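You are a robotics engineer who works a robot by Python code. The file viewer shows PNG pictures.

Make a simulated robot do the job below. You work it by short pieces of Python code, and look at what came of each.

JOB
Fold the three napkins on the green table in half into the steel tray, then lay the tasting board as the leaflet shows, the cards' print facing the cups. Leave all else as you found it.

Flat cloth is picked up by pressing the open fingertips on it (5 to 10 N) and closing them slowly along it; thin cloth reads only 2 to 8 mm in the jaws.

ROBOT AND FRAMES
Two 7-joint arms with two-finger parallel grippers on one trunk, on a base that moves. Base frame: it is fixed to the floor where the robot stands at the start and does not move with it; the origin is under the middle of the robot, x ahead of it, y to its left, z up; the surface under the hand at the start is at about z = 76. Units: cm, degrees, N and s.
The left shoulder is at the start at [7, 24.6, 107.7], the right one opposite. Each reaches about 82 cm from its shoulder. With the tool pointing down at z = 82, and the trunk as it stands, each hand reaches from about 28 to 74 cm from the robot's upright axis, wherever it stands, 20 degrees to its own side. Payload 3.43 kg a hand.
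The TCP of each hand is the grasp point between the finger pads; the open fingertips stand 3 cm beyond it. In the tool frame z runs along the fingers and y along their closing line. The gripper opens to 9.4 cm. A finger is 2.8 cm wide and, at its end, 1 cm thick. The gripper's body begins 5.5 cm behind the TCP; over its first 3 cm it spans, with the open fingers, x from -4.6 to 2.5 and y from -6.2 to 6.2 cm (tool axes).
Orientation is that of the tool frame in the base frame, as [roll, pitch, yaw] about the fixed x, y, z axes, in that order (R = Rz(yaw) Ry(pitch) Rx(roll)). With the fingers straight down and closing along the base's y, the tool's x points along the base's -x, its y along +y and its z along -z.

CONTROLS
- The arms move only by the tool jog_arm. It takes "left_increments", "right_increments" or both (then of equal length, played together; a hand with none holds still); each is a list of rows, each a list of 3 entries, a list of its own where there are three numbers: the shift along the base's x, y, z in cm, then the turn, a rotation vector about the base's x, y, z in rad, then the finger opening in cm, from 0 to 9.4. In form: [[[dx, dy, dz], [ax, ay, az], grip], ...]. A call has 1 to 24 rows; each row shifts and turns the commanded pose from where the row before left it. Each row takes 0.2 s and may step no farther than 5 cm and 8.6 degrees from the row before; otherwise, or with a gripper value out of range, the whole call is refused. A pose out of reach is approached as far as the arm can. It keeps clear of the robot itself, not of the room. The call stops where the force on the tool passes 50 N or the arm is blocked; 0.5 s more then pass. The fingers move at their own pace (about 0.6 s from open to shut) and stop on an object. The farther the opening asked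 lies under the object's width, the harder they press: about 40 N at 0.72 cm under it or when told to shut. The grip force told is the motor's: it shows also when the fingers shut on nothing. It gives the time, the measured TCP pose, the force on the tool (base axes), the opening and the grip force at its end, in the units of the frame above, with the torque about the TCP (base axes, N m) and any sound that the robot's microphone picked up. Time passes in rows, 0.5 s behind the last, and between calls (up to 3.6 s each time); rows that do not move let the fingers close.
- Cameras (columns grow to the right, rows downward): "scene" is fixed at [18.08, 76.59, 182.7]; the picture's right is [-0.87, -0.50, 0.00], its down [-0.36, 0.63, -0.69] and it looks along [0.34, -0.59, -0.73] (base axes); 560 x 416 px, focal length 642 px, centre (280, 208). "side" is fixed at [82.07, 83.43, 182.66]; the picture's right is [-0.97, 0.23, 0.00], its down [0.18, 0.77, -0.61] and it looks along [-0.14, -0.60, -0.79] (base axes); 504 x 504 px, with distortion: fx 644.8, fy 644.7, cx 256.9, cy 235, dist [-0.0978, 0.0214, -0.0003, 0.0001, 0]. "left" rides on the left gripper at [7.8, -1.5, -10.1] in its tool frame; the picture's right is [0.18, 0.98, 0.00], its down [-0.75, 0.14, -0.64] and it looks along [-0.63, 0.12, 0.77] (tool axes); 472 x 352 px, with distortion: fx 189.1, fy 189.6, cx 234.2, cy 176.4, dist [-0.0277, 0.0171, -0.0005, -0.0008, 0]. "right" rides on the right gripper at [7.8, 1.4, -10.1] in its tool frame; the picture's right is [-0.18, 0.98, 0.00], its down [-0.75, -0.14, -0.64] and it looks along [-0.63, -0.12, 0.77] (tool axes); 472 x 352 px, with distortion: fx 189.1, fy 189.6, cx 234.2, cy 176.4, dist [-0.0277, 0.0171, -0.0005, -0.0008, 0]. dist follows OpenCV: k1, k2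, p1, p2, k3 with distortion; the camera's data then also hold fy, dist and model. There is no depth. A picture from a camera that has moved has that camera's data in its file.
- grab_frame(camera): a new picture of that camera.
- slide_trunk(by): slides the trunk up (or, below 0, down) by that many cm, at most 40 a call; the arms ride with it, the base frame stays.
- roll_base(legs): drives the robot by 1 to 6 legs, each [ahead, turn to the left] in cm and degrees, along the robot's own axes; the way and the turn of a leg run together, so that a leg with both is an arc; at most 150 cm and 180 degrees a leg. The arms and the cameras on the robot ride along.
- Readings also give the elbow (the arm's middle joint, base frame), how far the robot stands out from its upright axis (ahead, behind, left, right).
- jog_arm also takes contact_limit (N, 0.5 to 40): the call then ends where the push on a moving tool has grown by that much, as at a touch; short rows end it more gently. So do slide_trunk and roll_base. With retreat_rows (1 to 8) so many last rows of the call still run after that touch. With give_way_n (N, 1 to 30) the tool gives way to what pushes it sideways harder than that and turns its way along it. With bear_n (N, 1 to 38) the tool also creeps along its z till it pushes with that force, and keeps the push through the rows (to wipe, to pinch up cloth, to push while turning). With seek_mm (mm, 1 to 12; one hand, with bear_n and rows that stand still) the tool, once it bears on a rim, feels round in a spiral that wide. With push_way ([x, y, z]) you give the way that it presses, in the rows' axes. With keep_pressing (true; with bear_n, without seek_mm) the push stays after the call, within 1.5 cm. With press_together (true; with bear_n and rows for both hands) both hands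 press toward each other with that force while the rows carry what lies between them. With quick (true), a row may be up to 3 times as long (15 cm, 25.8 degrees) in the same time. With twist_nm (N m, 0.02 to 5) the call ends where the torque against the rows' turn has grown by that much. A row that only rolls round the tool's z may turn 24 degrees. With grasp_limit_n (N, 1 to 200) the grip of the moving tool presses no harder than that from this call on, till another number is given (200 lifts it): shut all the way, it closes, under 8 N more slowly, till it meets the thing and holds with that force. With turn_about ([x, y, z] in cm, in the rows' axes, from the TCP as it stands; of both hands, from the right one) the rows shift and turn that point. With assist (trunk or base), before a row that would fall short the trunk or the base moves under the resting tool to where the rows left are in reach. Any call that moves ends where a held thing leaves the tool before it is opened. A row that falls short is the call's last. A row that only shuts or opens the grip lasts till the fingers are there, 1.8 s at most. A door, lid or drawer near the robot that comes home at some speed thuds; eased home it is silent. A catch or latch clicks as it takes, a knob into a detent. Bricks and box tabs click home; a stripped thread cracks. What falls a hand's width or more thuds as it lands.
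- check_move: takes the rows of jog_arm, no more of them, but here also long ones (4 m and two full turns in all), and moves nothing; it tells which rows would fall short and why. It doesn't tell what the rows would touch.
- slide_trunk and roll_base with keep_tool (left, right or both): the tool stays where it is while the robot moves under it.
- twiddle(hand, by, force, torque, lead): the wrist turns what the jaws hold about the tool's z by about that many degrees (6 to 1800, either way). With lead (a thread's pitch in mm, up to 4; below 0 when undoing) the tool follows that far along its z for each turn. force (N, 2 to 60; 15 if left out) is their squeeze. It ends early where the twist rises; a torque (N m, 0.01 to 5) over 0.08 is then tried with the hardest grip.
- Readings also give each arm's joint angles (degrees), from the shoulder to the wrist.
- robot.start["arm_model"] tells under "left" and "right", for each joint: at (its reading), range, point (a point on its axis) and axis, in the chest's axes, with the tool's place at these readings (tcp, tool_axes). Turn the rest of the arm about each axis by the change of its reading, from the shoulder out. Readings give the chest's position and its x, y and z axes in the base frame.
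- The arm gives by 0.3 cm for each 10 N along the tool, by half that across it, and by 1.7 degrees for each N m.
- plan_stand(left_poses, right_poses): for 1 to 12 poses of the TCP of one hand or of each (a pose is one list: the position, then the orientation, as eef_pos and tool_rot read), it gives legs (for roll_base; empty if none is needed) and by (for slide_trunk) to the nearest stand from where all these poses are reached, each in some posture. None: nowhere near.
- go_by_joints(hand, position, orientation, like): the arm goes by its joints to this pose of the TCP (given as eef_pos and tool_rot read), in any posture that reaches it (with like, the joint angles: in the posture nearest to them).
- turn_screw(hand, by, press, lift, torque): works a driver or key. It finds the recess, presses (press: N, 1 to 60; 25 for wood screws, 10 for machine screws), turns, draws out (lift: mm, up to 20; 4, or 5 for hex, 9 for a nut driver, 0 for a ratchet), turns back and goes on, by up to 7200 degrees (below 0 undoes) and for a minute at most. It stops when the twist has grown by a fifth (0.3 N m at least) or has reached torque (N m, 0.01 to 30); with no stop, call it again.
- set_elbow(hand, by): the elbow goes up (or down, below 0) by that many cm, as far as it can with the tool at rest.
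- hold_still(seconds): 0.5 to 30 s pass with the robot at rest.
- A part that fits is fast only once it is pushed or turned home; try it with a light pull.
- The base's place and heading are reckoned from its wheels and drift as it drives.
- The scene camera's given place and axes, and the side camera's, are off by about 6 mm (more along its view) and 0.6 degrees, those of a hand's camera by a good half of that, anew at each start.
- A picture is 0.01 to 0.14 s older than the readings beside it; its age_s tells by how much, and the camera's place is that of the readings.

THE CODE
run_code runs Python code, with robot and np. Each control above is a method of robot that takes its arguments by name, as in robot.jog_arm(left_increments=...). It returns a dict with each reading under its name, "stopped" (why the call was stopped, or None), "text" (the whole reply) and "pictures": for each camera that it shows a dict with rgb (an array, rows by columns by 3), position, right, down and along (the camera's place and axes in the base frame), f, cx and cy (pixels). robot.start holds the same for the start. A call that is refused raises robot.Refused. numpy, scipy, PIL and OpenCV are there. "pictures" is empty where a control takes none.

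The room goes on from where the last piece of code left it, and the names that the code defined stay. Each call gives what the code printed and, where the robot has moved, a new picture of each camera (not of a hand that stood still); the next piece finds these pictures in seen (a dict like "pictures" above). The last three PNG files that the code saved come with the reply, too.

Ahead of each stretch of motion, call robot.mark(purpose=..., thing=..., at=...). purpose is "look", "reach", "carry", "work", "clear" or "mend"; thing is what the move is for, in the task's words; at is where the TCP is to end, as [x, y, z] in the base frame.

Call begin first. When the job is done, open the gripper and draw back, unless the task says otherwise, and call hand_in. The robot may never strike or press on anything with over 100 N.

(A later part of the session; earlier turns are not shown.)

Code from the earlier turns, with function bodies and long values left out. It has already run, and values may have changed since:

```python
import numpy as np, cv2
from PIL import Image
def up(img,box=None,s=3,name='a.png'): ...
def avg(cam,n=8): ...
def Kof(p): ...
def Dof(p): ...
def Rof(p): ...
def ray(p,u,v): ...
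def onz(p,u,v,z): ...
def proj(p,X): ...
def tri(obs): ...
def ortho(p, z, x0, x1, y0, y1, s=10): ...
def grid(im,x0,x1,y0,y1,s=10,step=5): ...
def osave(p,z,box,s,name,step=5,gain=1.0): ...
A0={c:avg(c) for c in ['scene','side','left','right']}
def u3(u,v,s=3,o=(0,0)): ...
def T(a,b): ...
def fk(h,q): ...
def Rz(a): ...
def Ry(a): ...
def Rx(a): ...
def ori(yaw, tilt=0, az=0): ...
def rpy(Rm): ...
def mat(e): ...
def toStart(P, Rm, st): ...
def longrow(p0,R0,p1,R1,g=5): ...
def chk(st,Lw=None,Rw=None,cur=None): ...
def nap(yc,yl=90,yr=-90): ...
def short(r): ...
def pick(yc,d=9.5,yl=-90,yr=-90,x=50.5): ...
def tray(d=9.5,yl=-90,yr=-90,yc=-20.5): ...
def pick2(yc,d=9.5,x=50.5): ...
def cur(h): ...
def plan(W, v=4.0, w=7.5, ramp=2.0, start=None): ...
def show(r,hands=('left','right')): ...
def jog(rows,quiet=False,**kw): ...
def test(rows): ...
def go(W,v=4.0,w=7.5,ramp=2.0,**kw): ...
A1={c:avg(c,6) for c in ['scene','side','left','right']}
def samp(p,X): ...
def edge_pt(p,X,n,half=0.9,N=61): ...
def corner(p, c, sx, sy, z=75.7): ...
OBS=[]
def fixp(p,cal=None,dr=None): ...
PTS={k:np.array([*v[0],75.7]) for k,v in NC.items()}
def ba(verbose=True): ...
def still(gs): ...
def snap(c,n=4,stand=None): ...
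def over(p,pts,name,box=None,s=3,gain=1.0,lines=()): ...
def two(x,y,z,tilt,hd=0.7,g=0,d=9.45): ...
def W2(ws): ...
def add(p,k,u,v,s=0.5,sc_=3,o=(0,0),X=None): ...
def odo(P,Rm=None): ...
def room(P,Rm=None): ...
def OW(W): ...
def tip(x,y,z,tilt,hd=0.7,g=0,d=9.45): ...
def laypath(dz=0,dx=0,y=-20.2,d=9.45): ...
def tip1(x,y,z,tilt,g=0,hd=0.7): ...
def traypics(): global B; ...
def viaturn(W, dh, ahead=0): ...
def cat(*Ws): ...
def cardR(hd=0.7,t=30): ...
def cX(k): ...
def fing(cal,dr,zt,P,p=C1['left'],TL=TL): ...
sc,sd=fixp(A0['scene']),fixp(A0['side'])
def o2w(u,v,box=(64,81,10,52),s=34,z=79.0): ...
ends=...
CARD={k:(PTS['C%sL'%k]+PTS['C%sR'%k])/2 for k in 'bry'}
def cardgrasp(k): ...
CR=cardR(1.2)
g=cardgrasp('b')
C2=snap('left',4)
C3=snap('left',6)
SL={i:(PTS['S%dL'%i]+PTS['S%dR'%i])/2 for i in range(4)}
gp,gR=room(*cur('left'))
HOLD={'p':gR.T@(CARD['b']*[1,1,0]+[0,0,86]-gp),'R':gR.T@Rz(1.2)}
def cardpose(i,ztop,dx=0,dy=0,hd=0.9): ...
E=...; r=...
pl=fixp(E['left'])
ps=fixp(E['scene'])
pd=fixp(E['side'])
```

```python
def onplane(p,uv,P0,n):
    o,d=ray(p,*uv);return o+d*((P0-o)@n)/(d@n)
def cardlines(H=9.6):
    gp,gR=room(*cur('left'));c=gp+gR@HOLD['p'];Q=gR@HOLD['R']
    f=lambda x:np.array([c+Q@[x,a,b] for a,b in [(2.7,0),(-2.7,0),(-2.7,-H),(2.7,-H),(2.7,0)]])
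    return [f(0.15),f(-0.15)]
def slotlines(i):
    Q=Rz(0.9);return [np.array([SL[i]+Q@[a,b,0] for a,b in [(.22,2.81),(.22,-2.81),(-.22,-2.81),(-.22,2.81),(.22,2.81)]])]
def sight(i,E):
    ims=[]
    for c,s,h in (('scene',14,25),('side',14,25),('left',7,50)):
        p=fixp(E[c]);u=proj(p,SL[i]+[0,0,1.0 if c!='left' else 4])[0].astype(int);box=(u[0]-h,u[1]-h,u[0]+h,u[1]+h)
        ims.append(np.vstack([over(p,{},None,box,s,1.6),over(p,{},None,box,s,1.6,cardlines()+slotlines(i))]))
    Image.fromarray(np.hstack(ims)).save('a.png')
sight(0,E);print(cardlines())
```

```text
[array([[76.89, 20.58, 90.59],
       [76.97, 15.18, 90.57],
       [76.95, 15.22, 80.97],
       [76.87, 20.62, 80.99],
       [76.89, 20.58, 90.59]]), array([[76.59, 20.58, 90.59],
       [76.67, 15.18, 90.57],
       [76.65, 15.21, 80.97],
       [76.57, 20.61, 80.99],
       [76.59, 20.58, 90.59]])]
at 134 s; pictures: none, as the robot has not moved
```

View /workdir/runs/start0/a.png

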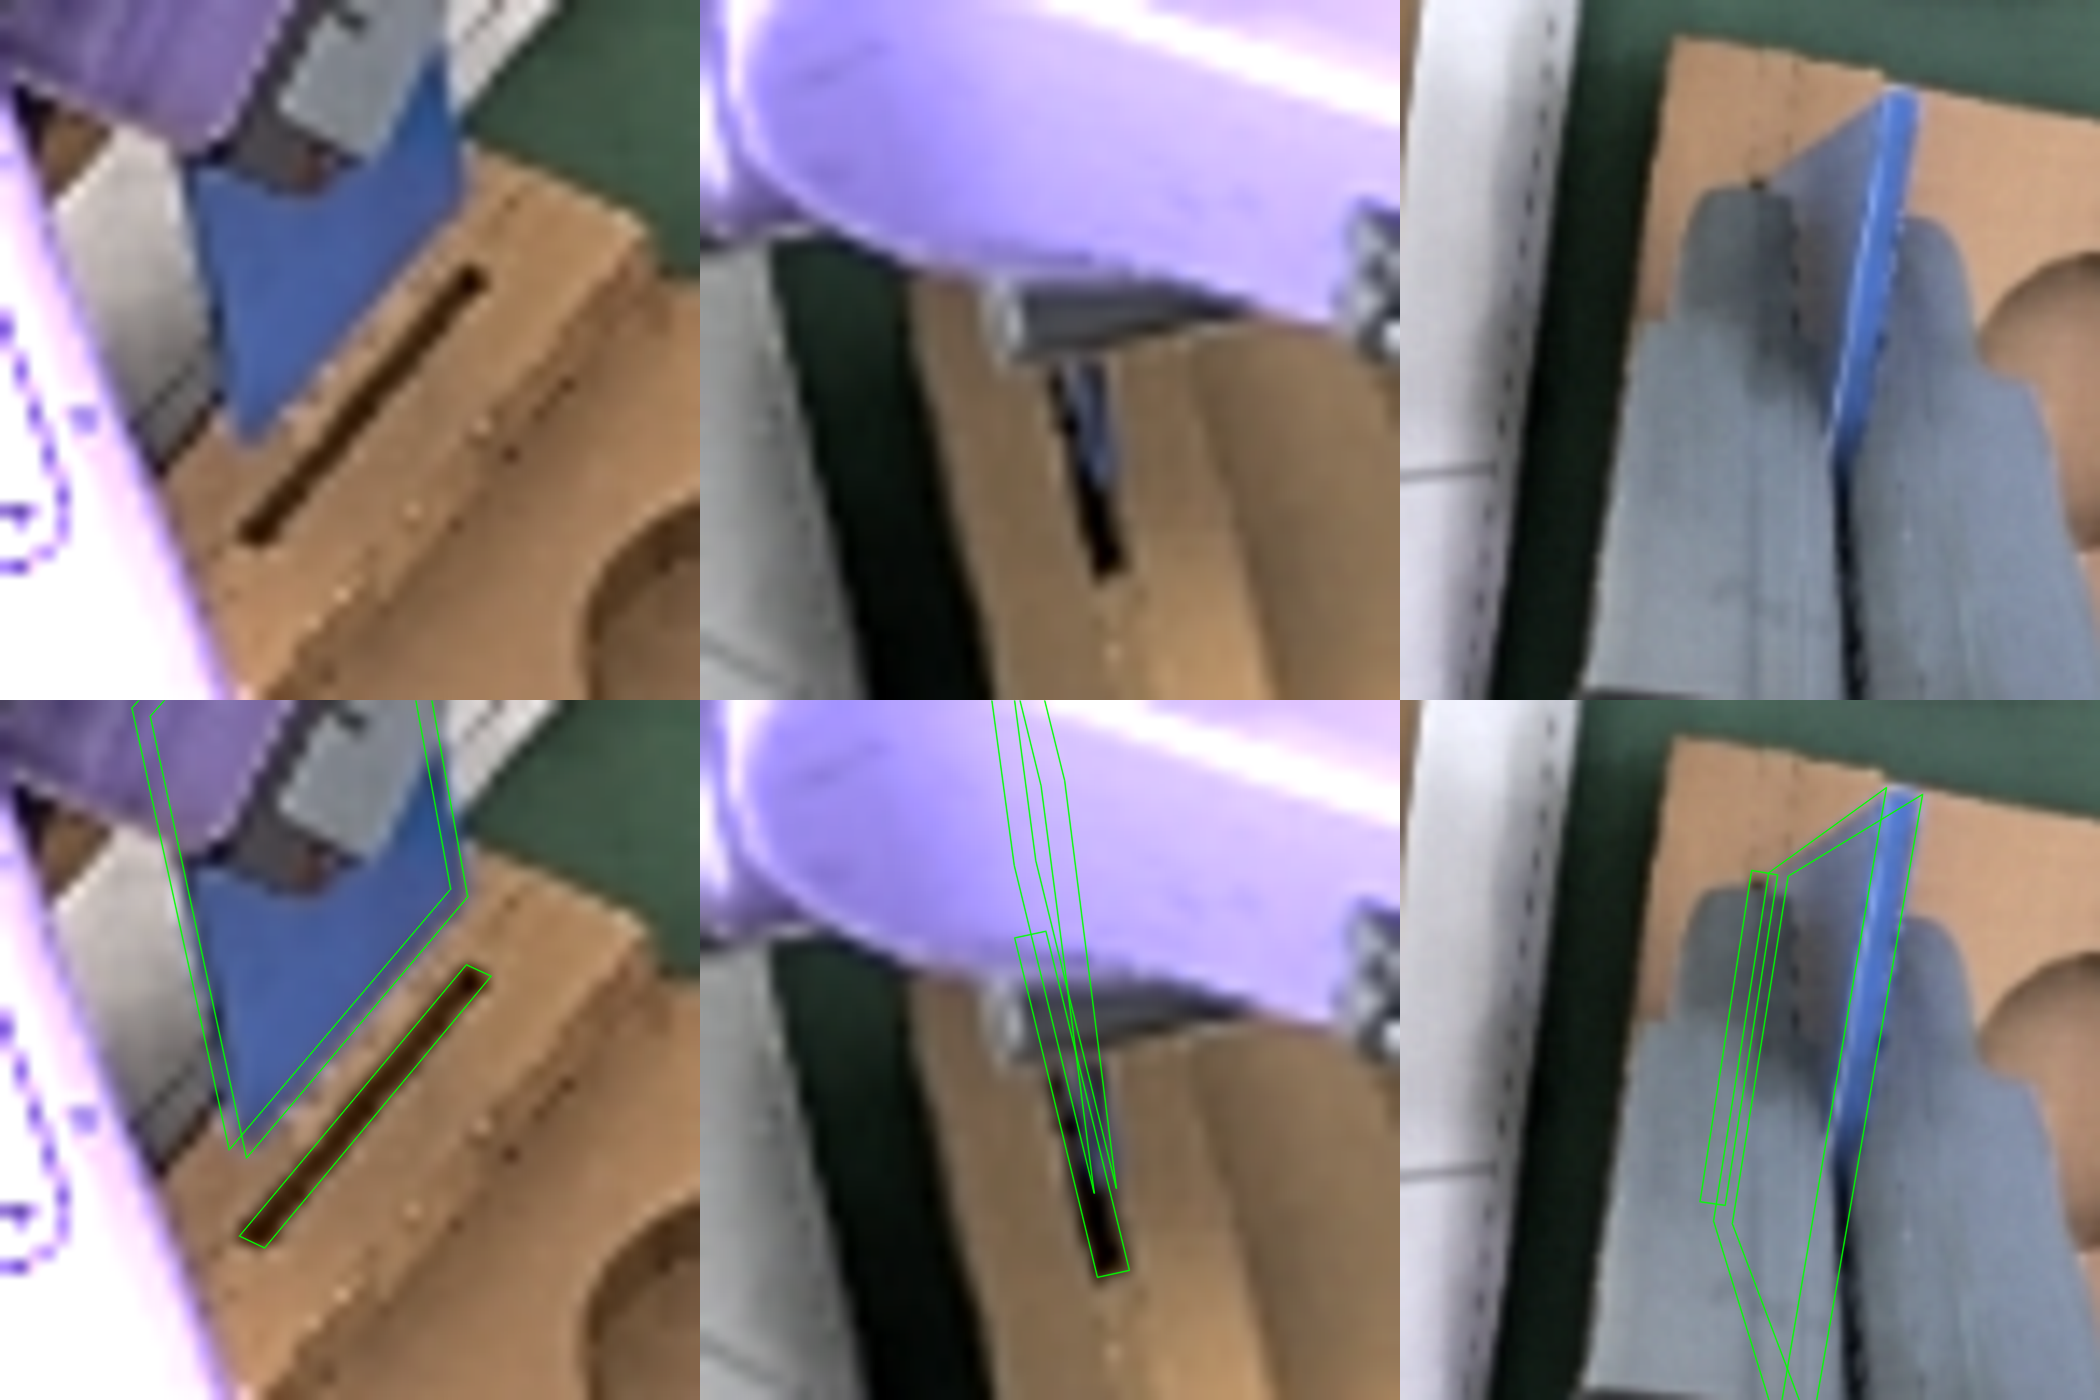

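```python
def insert(i,dx=0,dy=0,zend=85.9,lim=4):
    p1,R1=odo(*cardpose(i,89.0,dx,dy));p0,R0=cur('left')
    rows=plan({'left':[(p1,R1,0)]},v=0.6,ramp=1)['left']
    rows+=[[[0,0,-0.2],[0,0,0],0]]*5
    n=int(np.ceil((88.0-zend)/0.3));rows+=[[[0,0,-(88.0-zend)/n],[0,0,0],0]]*n
    r=jog({'left':rows},contact_limit=lim);gp,gR=room(*cur('left'));c=gp+gR@HOLD['p'];print('card top',c,'vs slot',c-SL[i],'T',r['left_torque']);return r
r=insert(0,0.03,0.08)
E={c:snap(c,6) for c in ('left','side','scene')};sight(0,E)
```

```text
STOPPED stopped in row 16 (left hand): the force on the tool changed by as much as was asked; the commanded pose now lies on the row's line, as far along as the tool got
left [76.59, 18.5, 84.81] [179.7, -30.2, -89.3] F [-0.6, 0.6, 0.7] w 0.65 39.6 elb [48.8, 46.2, 106.8]
left joints allow a turn about the tool's z of: [90.0, -250.0] | robot x, y, heading: [24.06, -2.27, -17.7] | stopped in row 16 (left hand): the force on the tool changed by as much as was asked; the commanded pose now lies on the row's line, as far along as the tool got chest z 107.46 t 138.2
card top [76.83 17.94 86.41] vs slot [0.03 0.07 7.43] T [-0.1, -0.11, 0.07]
at 138 s; pictures: scene, left, side
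```

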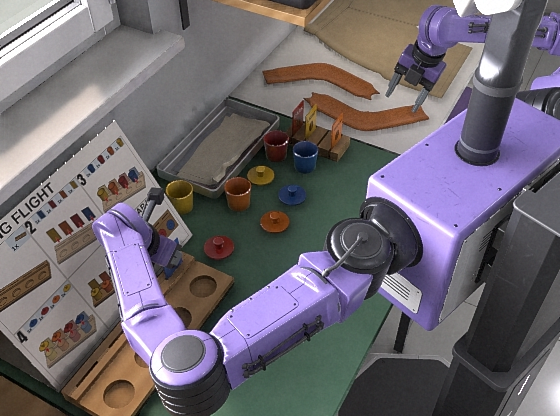

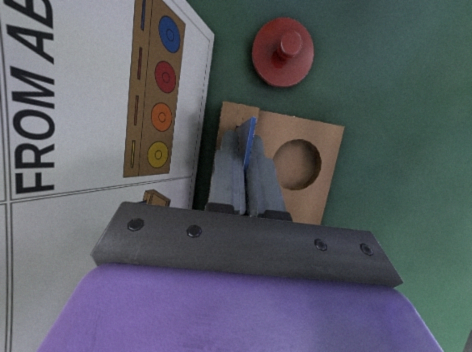

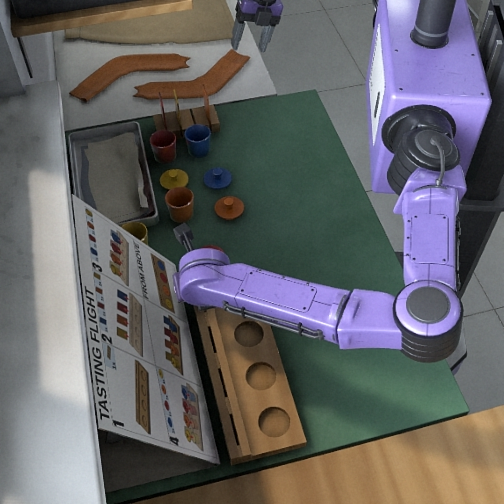

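```python
def leave_to(k):
    gp,gR=room(*cur('left'));g=cardgrasp(k)
    jog({'left':still([1.9])},quiet=True)
    W=[(gp+[0,0,3.5],gR,1.9),(gp+[0,-3,6.8],gR,1.9),(np.array([g[0],-22,91.8]),CR,1.8),(g-5.6*CR[:,2],CR,1.8),(g,CR,1.8)]
    return go(OW({'left':W}),v=4,ramp=2.5)
robot.mark(purpose='clear',thing='blue card',at=list(odo([76.8,15.5,91.6])))
gp,gR=room(*cur('left'));jog({'left':still([1.9])},quiet=True)
g=cardgrasp('r')
rows=plan(OW({'left':[(gp+[0,0,3.5],gR,1.9),(gp+[0,-3,6.8],gR,1.9),(np.array([g[0],-22,91.6]),CR,1.8),(g-5.6*CR[:,2],CR,1.8)]}),v=4,ramp=2)
print(test(rows))
robot.mark(purpose='reach',thing='red card',at=list(odo(g)))
r=jog(rows)
E={c:snap(c,6) for c in ('left','side','scene')}
over(fixp(E['left']),{k:PTS[k] for k in PTS if k[0]=='C'},'a.png',(150,40,360,190),6,1.5);up(E['scene']['rgb'],(130,200,260,330),7,'b.png')
```

```text
every row is in reach
left [76.02, -30.01, 89.28] [180.0, -30.2, -89.0] F [-0.7, 0.5, -0.3] w 1.84 0.1 elb [66.3, 11.6, 109.1]
left joints allow a turn about the tool's z of: [140.0, -200.0] | robot x, y, heading: [24.06, -2.27, -17.7] chest z 107.37 t 142.6
at 143 s; pictures: scene, left, side, a.png, b.png
```

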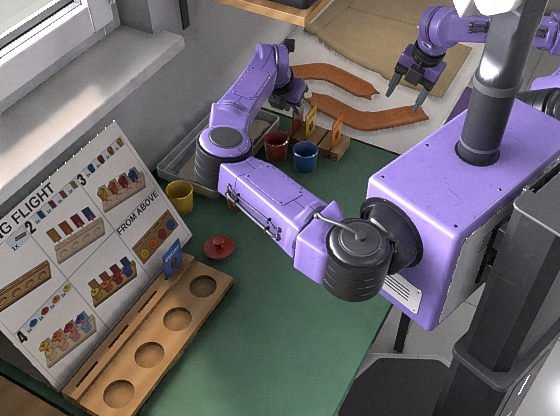

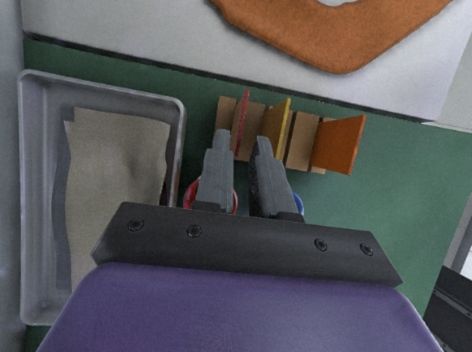

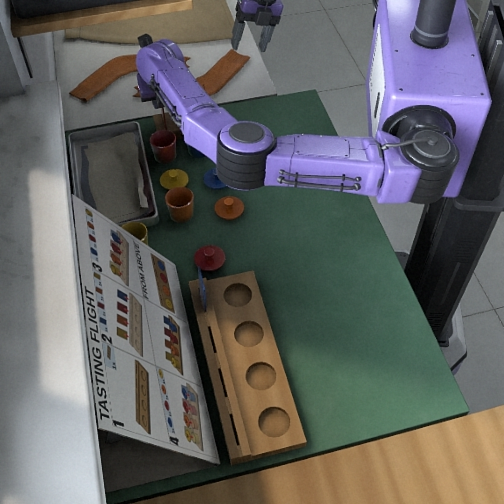

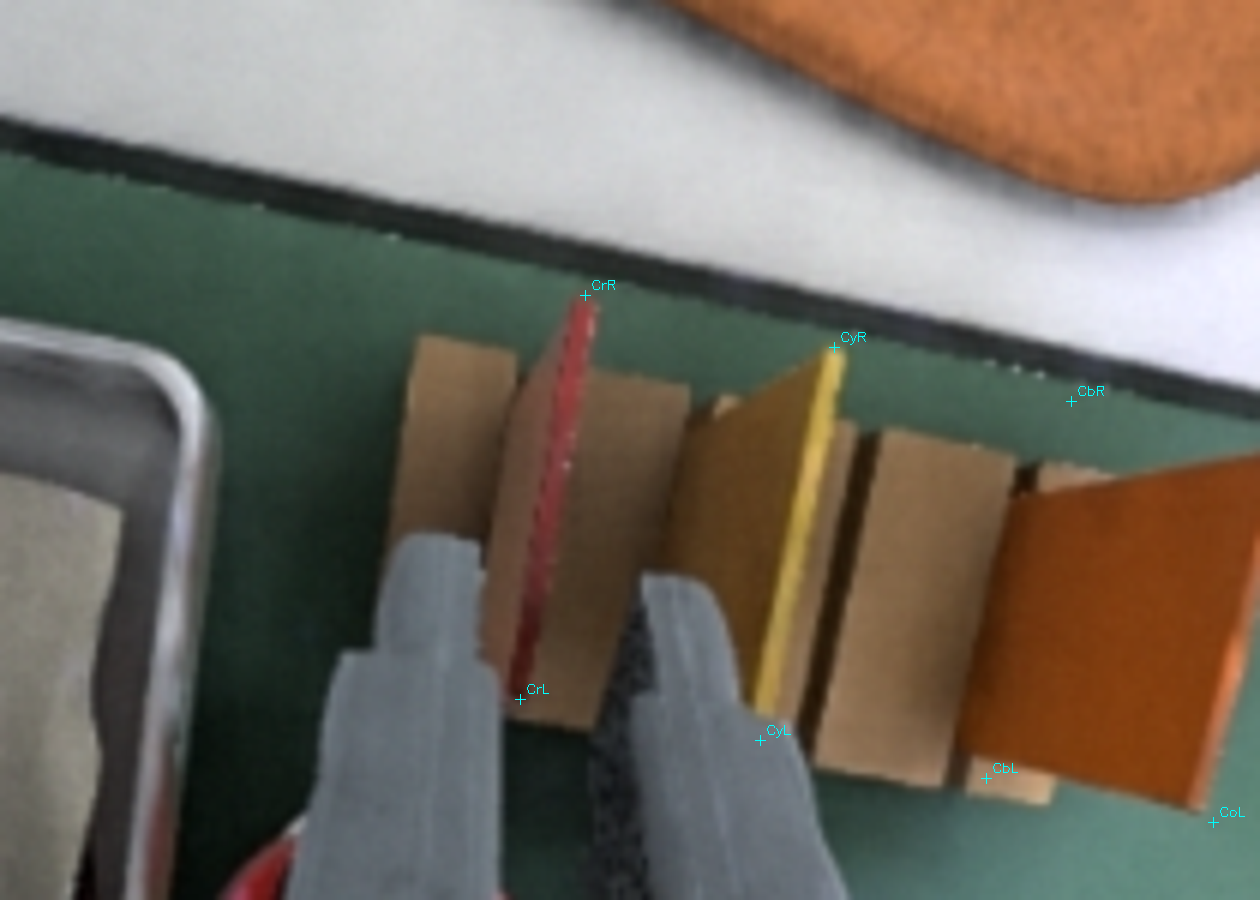

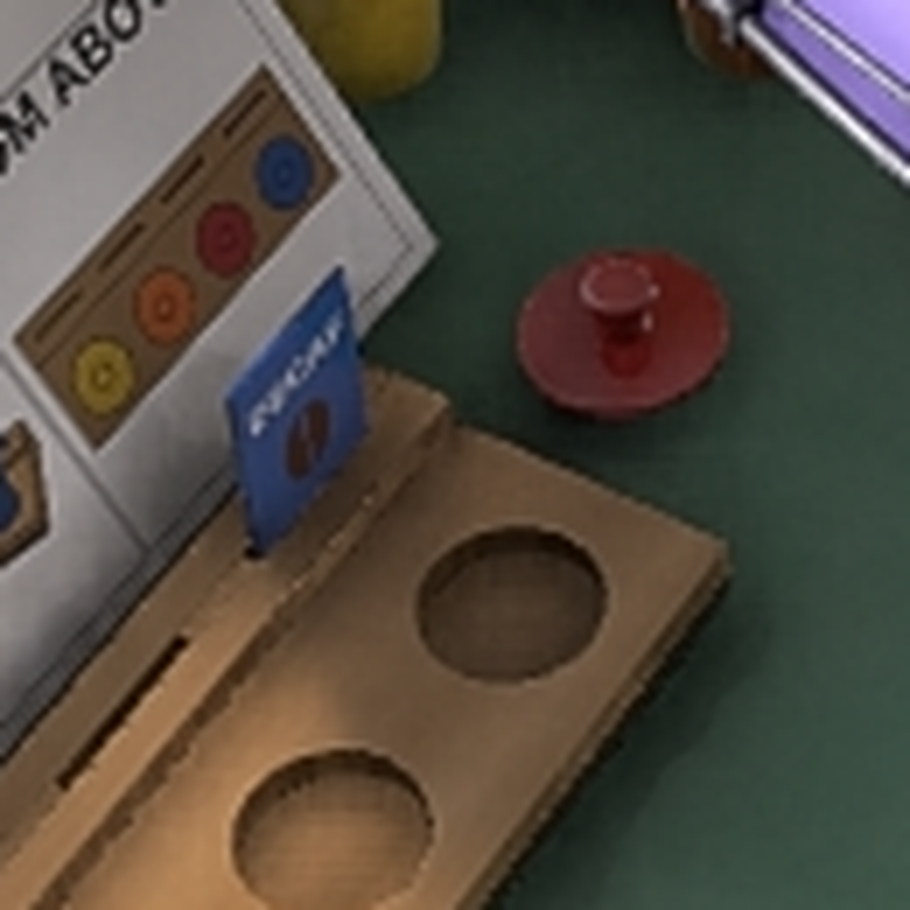

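```python
def grasp_card(k):
    g=cardgrasp(k)
    r=go(OW({'left':[(g,CR,1.8)]}),v=2)
    r=jog({'left':still([0,0])})
    gp,gR=room(*cur('left'));HOLD['p']=gR.T@(np.array([gp[0],CARD[k][1],86])-gp);HOLD['R']=gR.T@Rz(1.2)
    return r
def carry_card(k,i,name):
    gp,gR=room(*cur('left'))
    robot.mark(purpose='carry',thing=name,at=list(odo(cardpose(i,86.4)[0])))
    r=go(OW({'left':[(gp+[0,0,3],gR,0)]}),v=1.2,ramp=1.2)
    if not r or r['stopped']: return
    p1,R1=cardpose(i,89.8,0.02,0.06)
    W=[(gp+[0,0.8,6.6],gR,0),(np.array([gp[0]*0.7+72*0.3,-21,91.5]),gR,0),(np.array([72,8,91.5]),R1,0),(np.array([72.6,p1[1]-4,90.8]),R1,0),(p1+[-1.2,0,1.3],R1,0),(p1,R1,0)]
    r=go(OW({'left':W}),v=4,ramp=3)
    global E
    E={c:snap(c,8) for c in ('left','side','scene')};sight(i,E)
    gp,gR=room(*cur('left'));print('top vs slot',gp+gR@HOLD['p']-SL[i], 'bottom',cardlines()[0][2:4].mean(0)-[0.15,0,0]-SL[i])
r=grasp_card('r')
if r['left_grip_width']>0.4: carry_card('r',1,'red card')
import shutil;shutil.copy('a.png','s1.png');Image.open('a.png').resize((1575,1050)).save('b.png')
```

```text
left [76.23, -32.8, 84.36] [-179.6, -29.8, -89.2] F [0.4, 1.3, 0.1] w 1.84 0.1 elb [65.1, 8.0, 106.2]
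left joints allow a turn about the tool's z of: [140.0, -200.0] | robot x, y, heading: [24.06, -2.27, -17.7] chest z 107.37 t 144.1
left [76.19, -32.83, 84.41] [-179.7, -29.8, -89.2] F [-0.9, 1.1, 0.1] w 0.65 40.4 elb [65.1, 8.0, 106.2]
left joints allow a turn about the tool's z of: [140.0, -200.0] | robot x, y, heading: [24.06, -2.27, -17.7] chest z 107.37 t 144.9
left [76.21, -32.85, 87.37] [-179.6, -29.8, -89.2] F [-0.5, 0.9, 0.4] w 0.65 39.7 elb [65.2, 8.2, 107.8]
left joints allow a turn about the tool's z of: [140.0, -200.0] | robot x, y, heading: [24.06, -2.27, -17.7] chest z 107.37 t 146.1
left [76.47, 27.36, 88.25] [179.9, -29.7, -89.2] F [-0.8, 0.7, -0.6] w 0.65 40.1 elb [44.6, 47.5, 106.0]
left joints allow a turn about the tool's z of: [70.0, -260.0] | robot x, y, heading: [24.06, -2.27, -17.7] chest z 107.42 t 150.6
top vs slot [-0.01  0.16 10.85] bottom [-0.07  0.18  1.25]
at 151 s; pictures: scene, left, side, b.png
```

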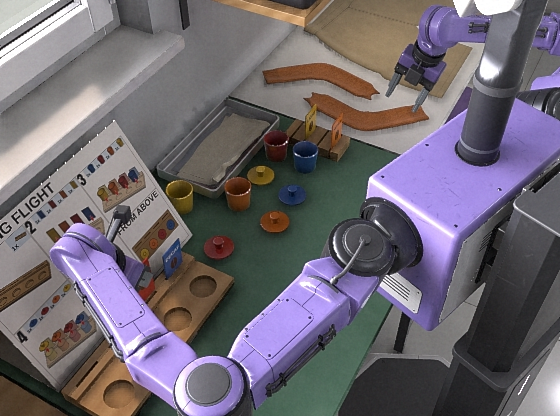

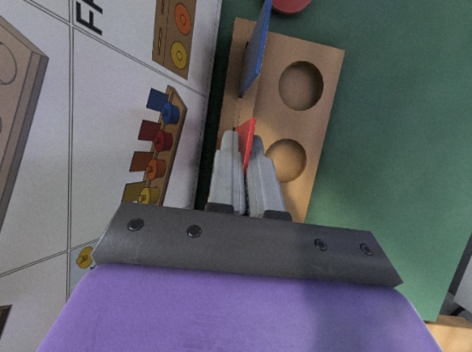

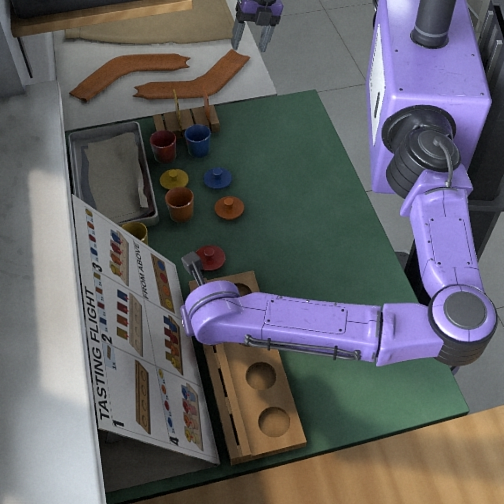

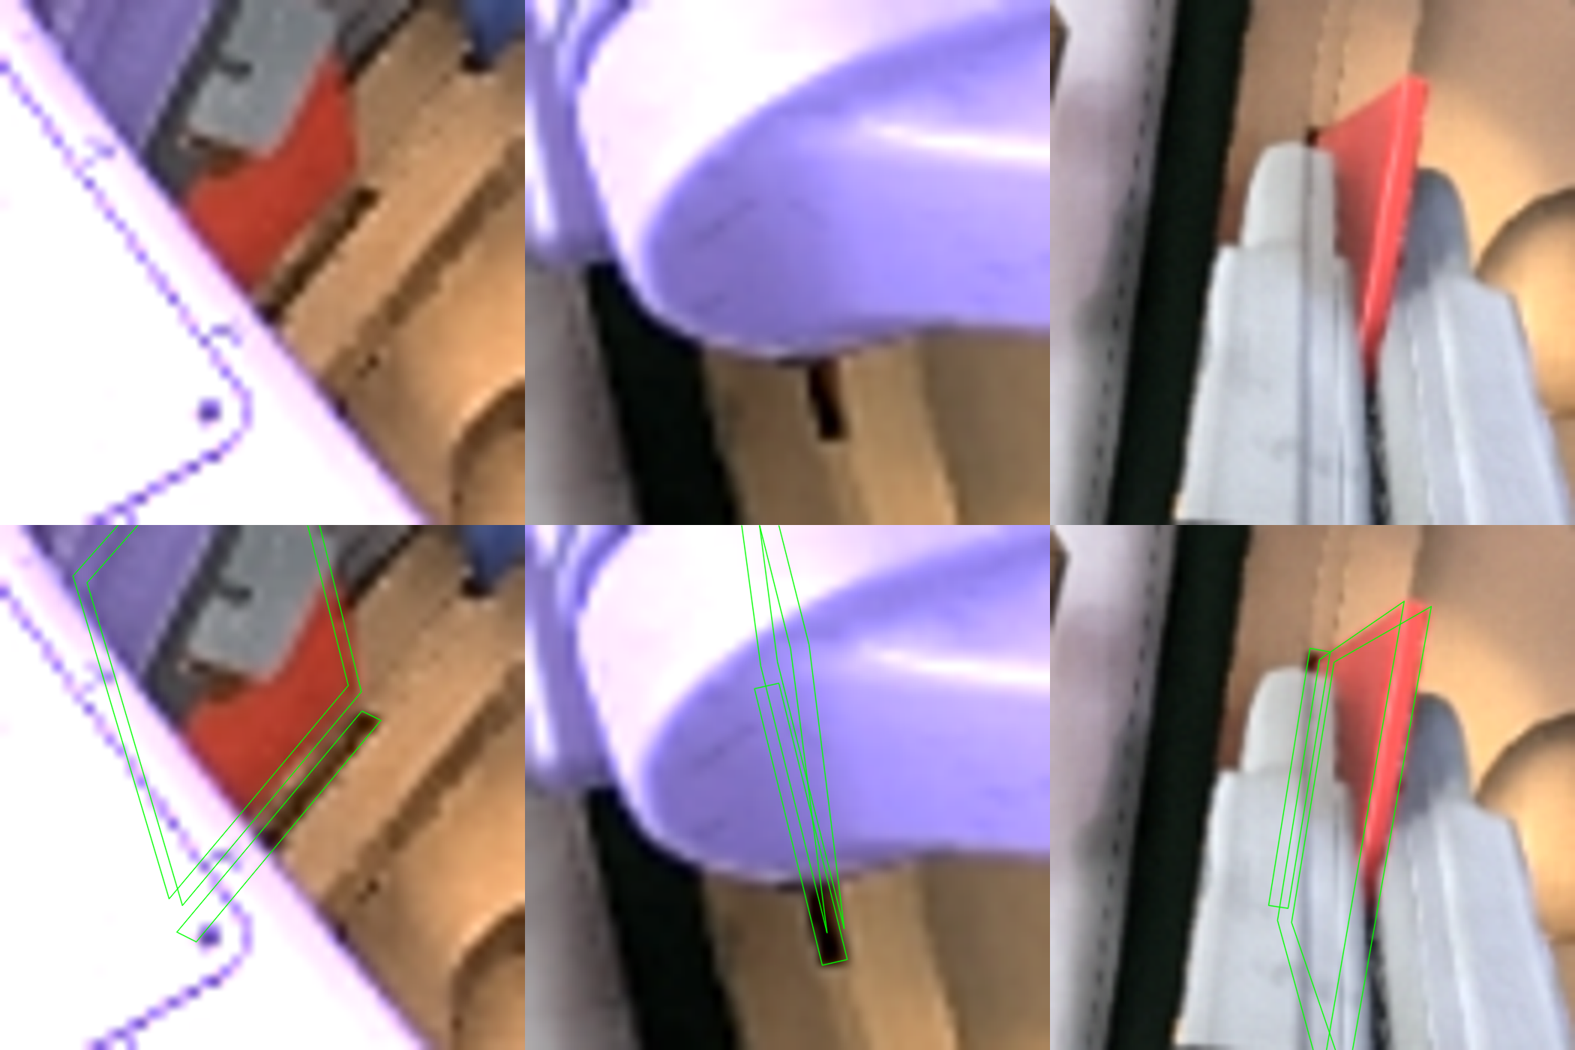

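```python
def fixhold():
    Q=HOLD['R'];ex=np.array([0,np.sign(Q[1,0]),0.]);ez=Q[:,2]-ex*(Q[:,2]@ex);ez/=np.linalg.norm(ez)
    HOLD['R']=np.stack([ex,np.cross(ez,ex),ez],1);HOLD['p'][1]=0
fixhold()
def insert(i,dx=0,dy=0,zend=86.1,lim=4):
    p1,R1=odo(*cardpose(i,89.0,dx,dy))
    rows=plan({'left':[(p1,R1,0)]},v=0.35,ramp=1)['left']
    rows+=[[[0,0,-0.2],[0,0,0],0]]*4+[[[0,0,-0.35],[0,0,0],0]]*4+[[[0,0,-(86.8-zend)/4],[0,0,0],0]]*4
    r=jog({'left':rows},contact_limit=lim);gp,gR=room(*cur('left'));c=gp+gR@HOLD['p'];print('card top',c,'vs slot',c-SL[i],'T',r['left_torque']);return r,c
r,c=insert(1,0.03,0.07)
```

```text
STOPPED stopped in row 16 (left hand): the force on the tool changed by as much as was asked; the commanded pose now lies on the row's line, as far along as the tool got
left [76.54, 27.21, 84.81] [-179.8, -30.1, -89.3] F [-0.5, 0.5, 0.8] w 0.65 40.3 elb [44.9, 47.4, 105.9]
left joints allow a turn about the tool's z of: [70.0, -260.0] | robot x, y, heading: [24.06, -2.27, -17.7] | stopped in row 16 (left hand): the force on the tool changed by as much as was asked; the commanded pose now lies on the row's line, as far along as the tool got chest z 107.41 t 154.6
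card top [76.73 26.71 86.4 ] vs slot [0.06 0.02 7.41] T [-0.02, -0.11, 0.05]
at 155 s; pictures: scene, left, side
```

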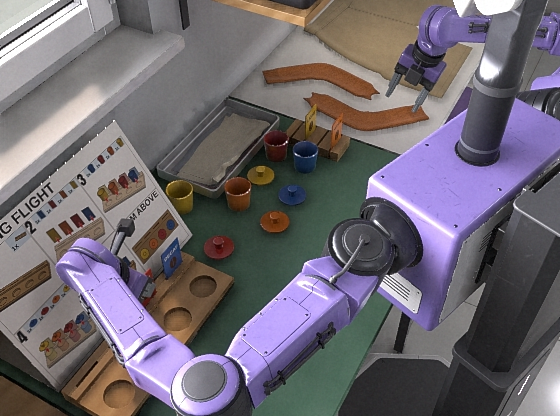

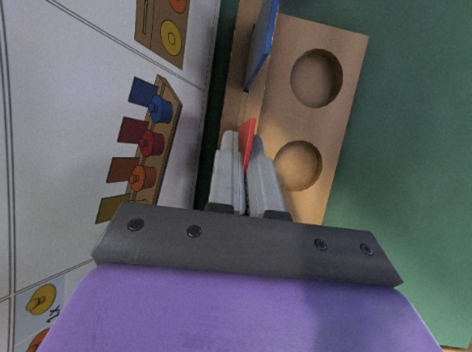

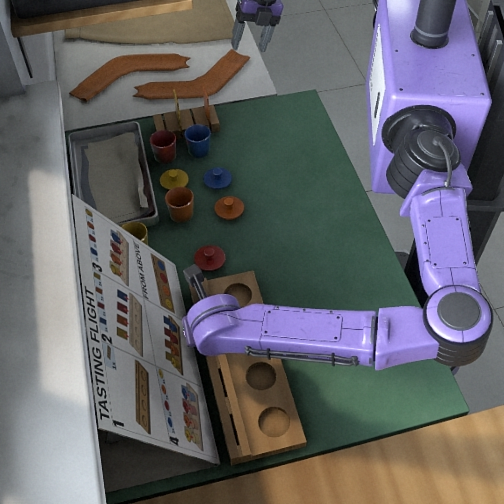

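```python
def next_card(prev,k,name):
    gp,gR=room(*cur('left'));g=cardgrasp(k)
    robot.mark(purpose='clear',thing=prev,at=list(odo(gp+[-0.5,-1.5,7])))
    jog({'left':still([1.9])},quiet=True)
    rows=plan(OW({'left':[(gp+[0,0,4.5],gR,1.9),(gp+[-0.3,-1.5,7],gR,1.9),(np.array([(gp[0]+g[0])/2-1,(gp[1]-22)/2,92]),CR,1.8),(np.array([g[0],-22,91.6]),CR,1.8),(g-5.6*CR[:,2],CR,1.8)]}),v=4.3,ramp=2)
    t=test(rows);assert 'every' in t,t
    robot.mark(purpose='reach',thing=name,at=list(odo(g)))
    r=jog(rows);assert not r['stopped']
next_card('red card','o','orange card')
p=snap('left',6)
over(fixp(p),{'oR':PTS['CoR'],'oL':PTS['CoR']+[-0.12,5.4,0],'yR':PTS['CyR'],'yL':PTS['CyL']},'a.png',(130,40,340,190),6,1.5)
```

```text
left [65.45, -30.2, 89.22] [-179.9, -29.5, -88.9] F [-0.7, 0.3, 0.4] w 1.84 0.0 elb [66.3, 12.4, 110.6]
left joints allow a turn about the tool's z of: [160.0, -230.0] | robot x, y, heading: [24.06, -2.27, -17.7] chest z 107.37 t 159.4
at 159 s; pictures: scene, left, side, a.png
```

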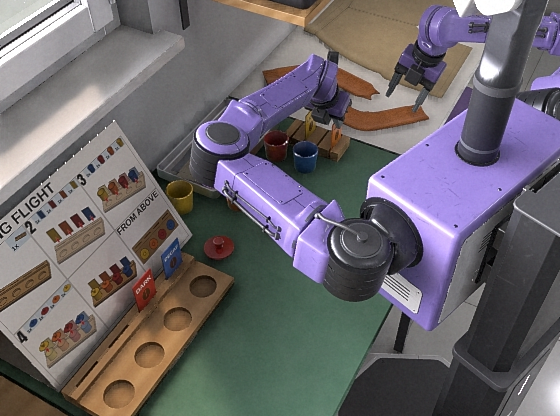

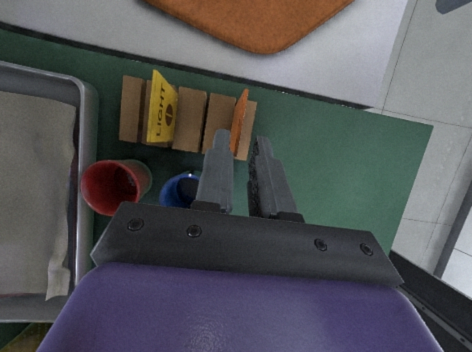

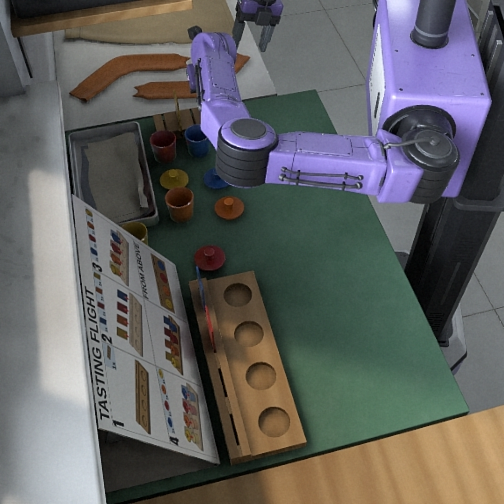

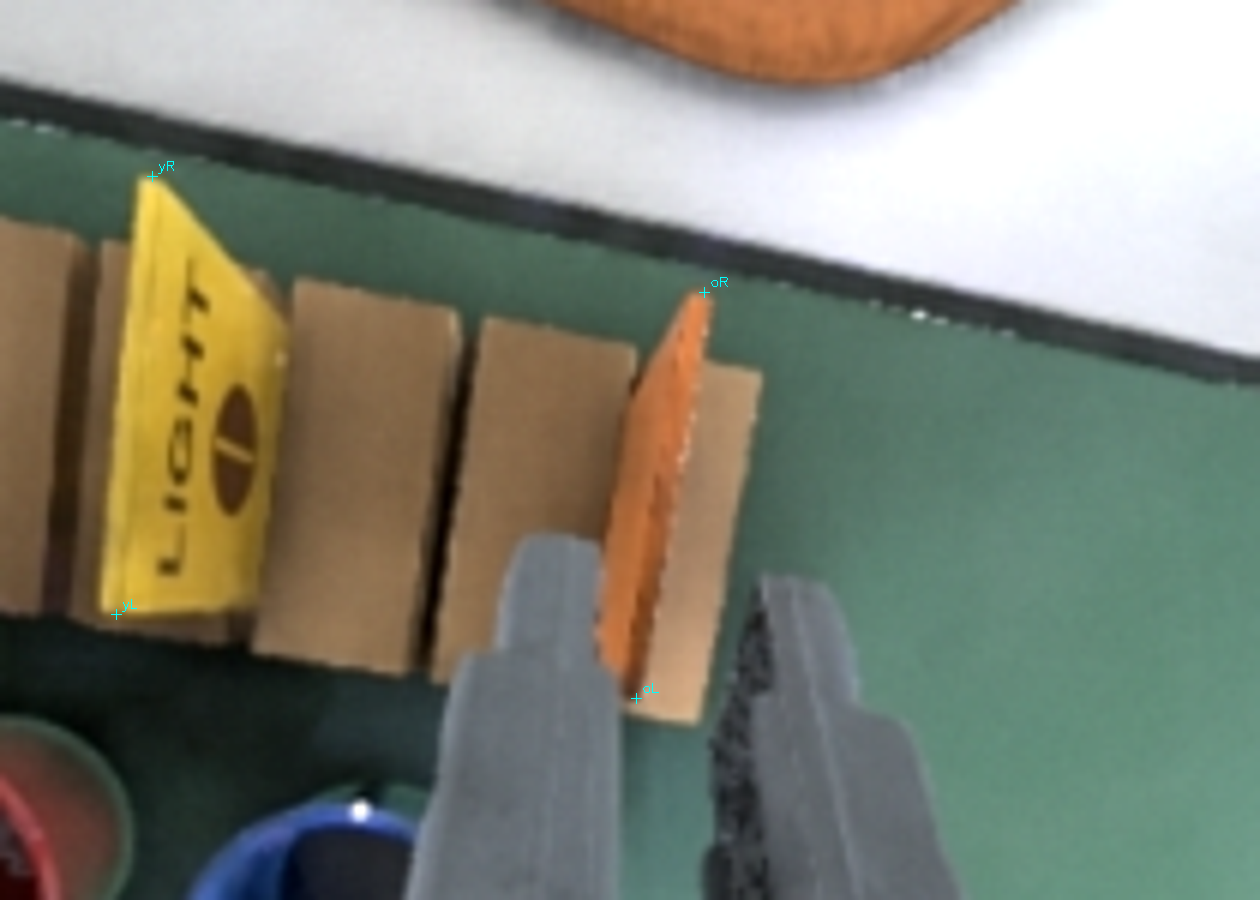

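```python
CARD['o']=np.array([66.0,-33.51,86])
r=grasp_card('o');fixhold()
if r['left_grip_width']>0.4: carry_card('o',2,'orange card')
Image.open('a.png').resize((1575,1050)).save('b.png')
```

```text
left [65.7, -32.99, 84.44] [179.8, -30.3, -88.8] F [-0.7, 0.2, 1.3] w 1.84 0.0 elb [65.7, 9.5, 107.6]
left joints allow a turn about the tool's z of: [160.0, -220.0] | robot x, y, heading: [24.06, -2.27, -17.7] chest z 107.37 t 160.9
left [65.7, -33.0, 84.43] [179.8, -30.3, -88.8] F [-0.5, 0.5, 1.5] w 0.65 40.2 elb [65.7, 9.5, 107.6]
left joints allow a turn about the tool's z of: [160.0, -220.0] | robot x, y, heading: [24.06, -2.27, -17.7] chest z 107.37 t 161.6
left [65.68, -32.98, 87.41] [179.9, -30.2, -88.8] F [-0.1, 0.4, -0.3] w 0.65 39.7 elb [65.7, 9.8, 109.1]
left joints allow a turn about the tool's z of: [160.0, -220.0] | robot x, y, heading: [24.06, -2.27, -17.7] chest z 107.37 t 162.9
left [76.41, 36.09, 88.24] [179.7, -30.3, -89.2] F [-0.9, 0.5, 0.3] w 0.65 39.7 elb [42.9, 47.8, 105.8]
left joints allow a turn about the tool's z of: [50.0, -280.0] | robot x, y, heading: [24.06, -2.27, -17.7] chest z 107.44 t 167.8
top vs slot [ 0.04  0.1  10.83] bottom [-0.    0.1   1.23]
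at 168 s; pictures: scene, left, side, b.png
```

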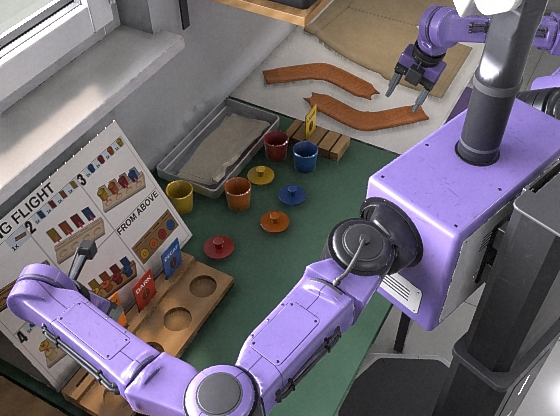

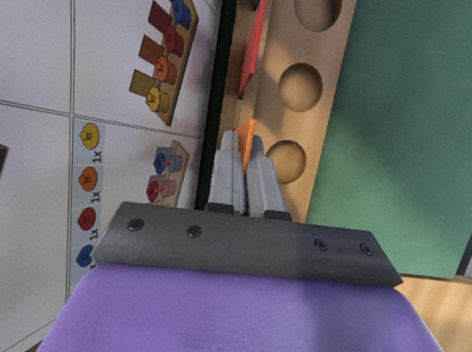

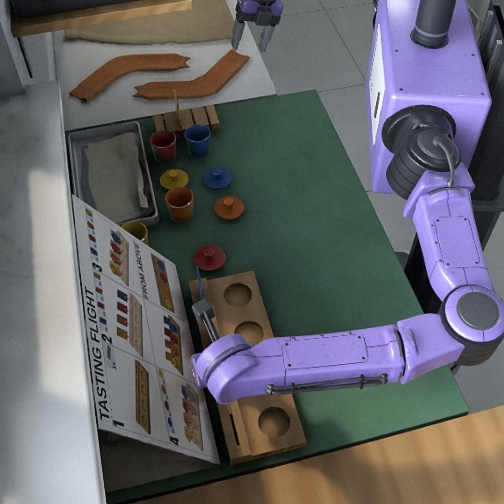

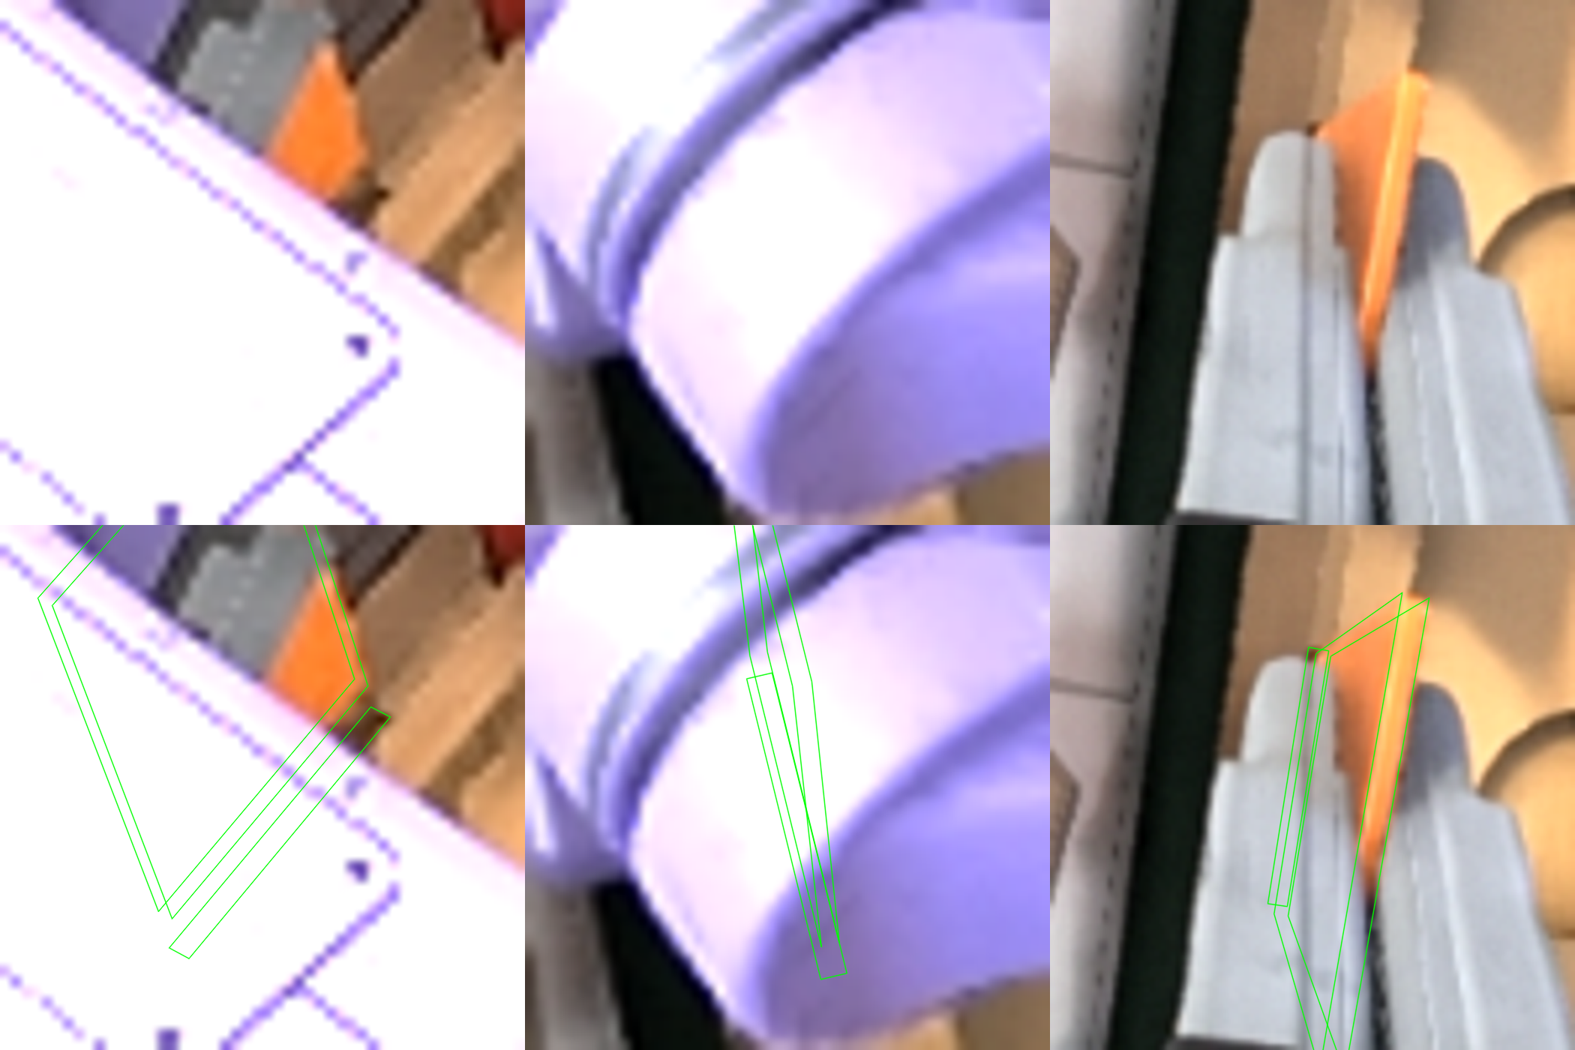

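```python
r,c=insert(2,0.03,0.06)
if c[2]<86.6:
    next_card('orange card','y','yellow card')
    p=snap('left',6)
    over(fixp(p),{'yR':PTS['CyR'],'yL':PTS['CyL']},'a.png',(130,40,340,190),6,1.5)
```

```text
STOPPED stopped in row 16 (left hand): the force on the tool changed by as much as was asked; the commanded pose now lies on the row's line, as far along as the tool got
left [76.43, 36.07, 84.86] [-179.9, -30.7, -89.3] F [-0.4, 1.4, 0.9] w 0.65 39.8 elb [43.1, 47.7, 105.5]
left joints allow a turn about the tool's z of: [50.0, -280.0] | robot x, y, heading: [24.06, -2.27, -17.7] | stopped in row 16 (left hand): the force on the tool changed by as much as was asked; the commanded pose now lies on the row's line, as far along as the tool got chest z 107.43 t 171.8
card top [76.6  35.6  86.43] vs slot [0.05 0.09 7.45] T [-0.11, -0.1, 0.06]
left [72.54, -30.07, 89.26] [179.9, -29.8, -89.2] F [-0.4, 1.2, 0.9] w 1.84 0.1 elb [66.4, 12.1, 110.0]
left joints allow a turn about the tool's z of: [150.0, -200.0] | robot x, y, heading: [24.06, -2.27, -17.7] chest z 107.48 t 176.9
at 177 s; pictures: scene, left, side, a.png
```

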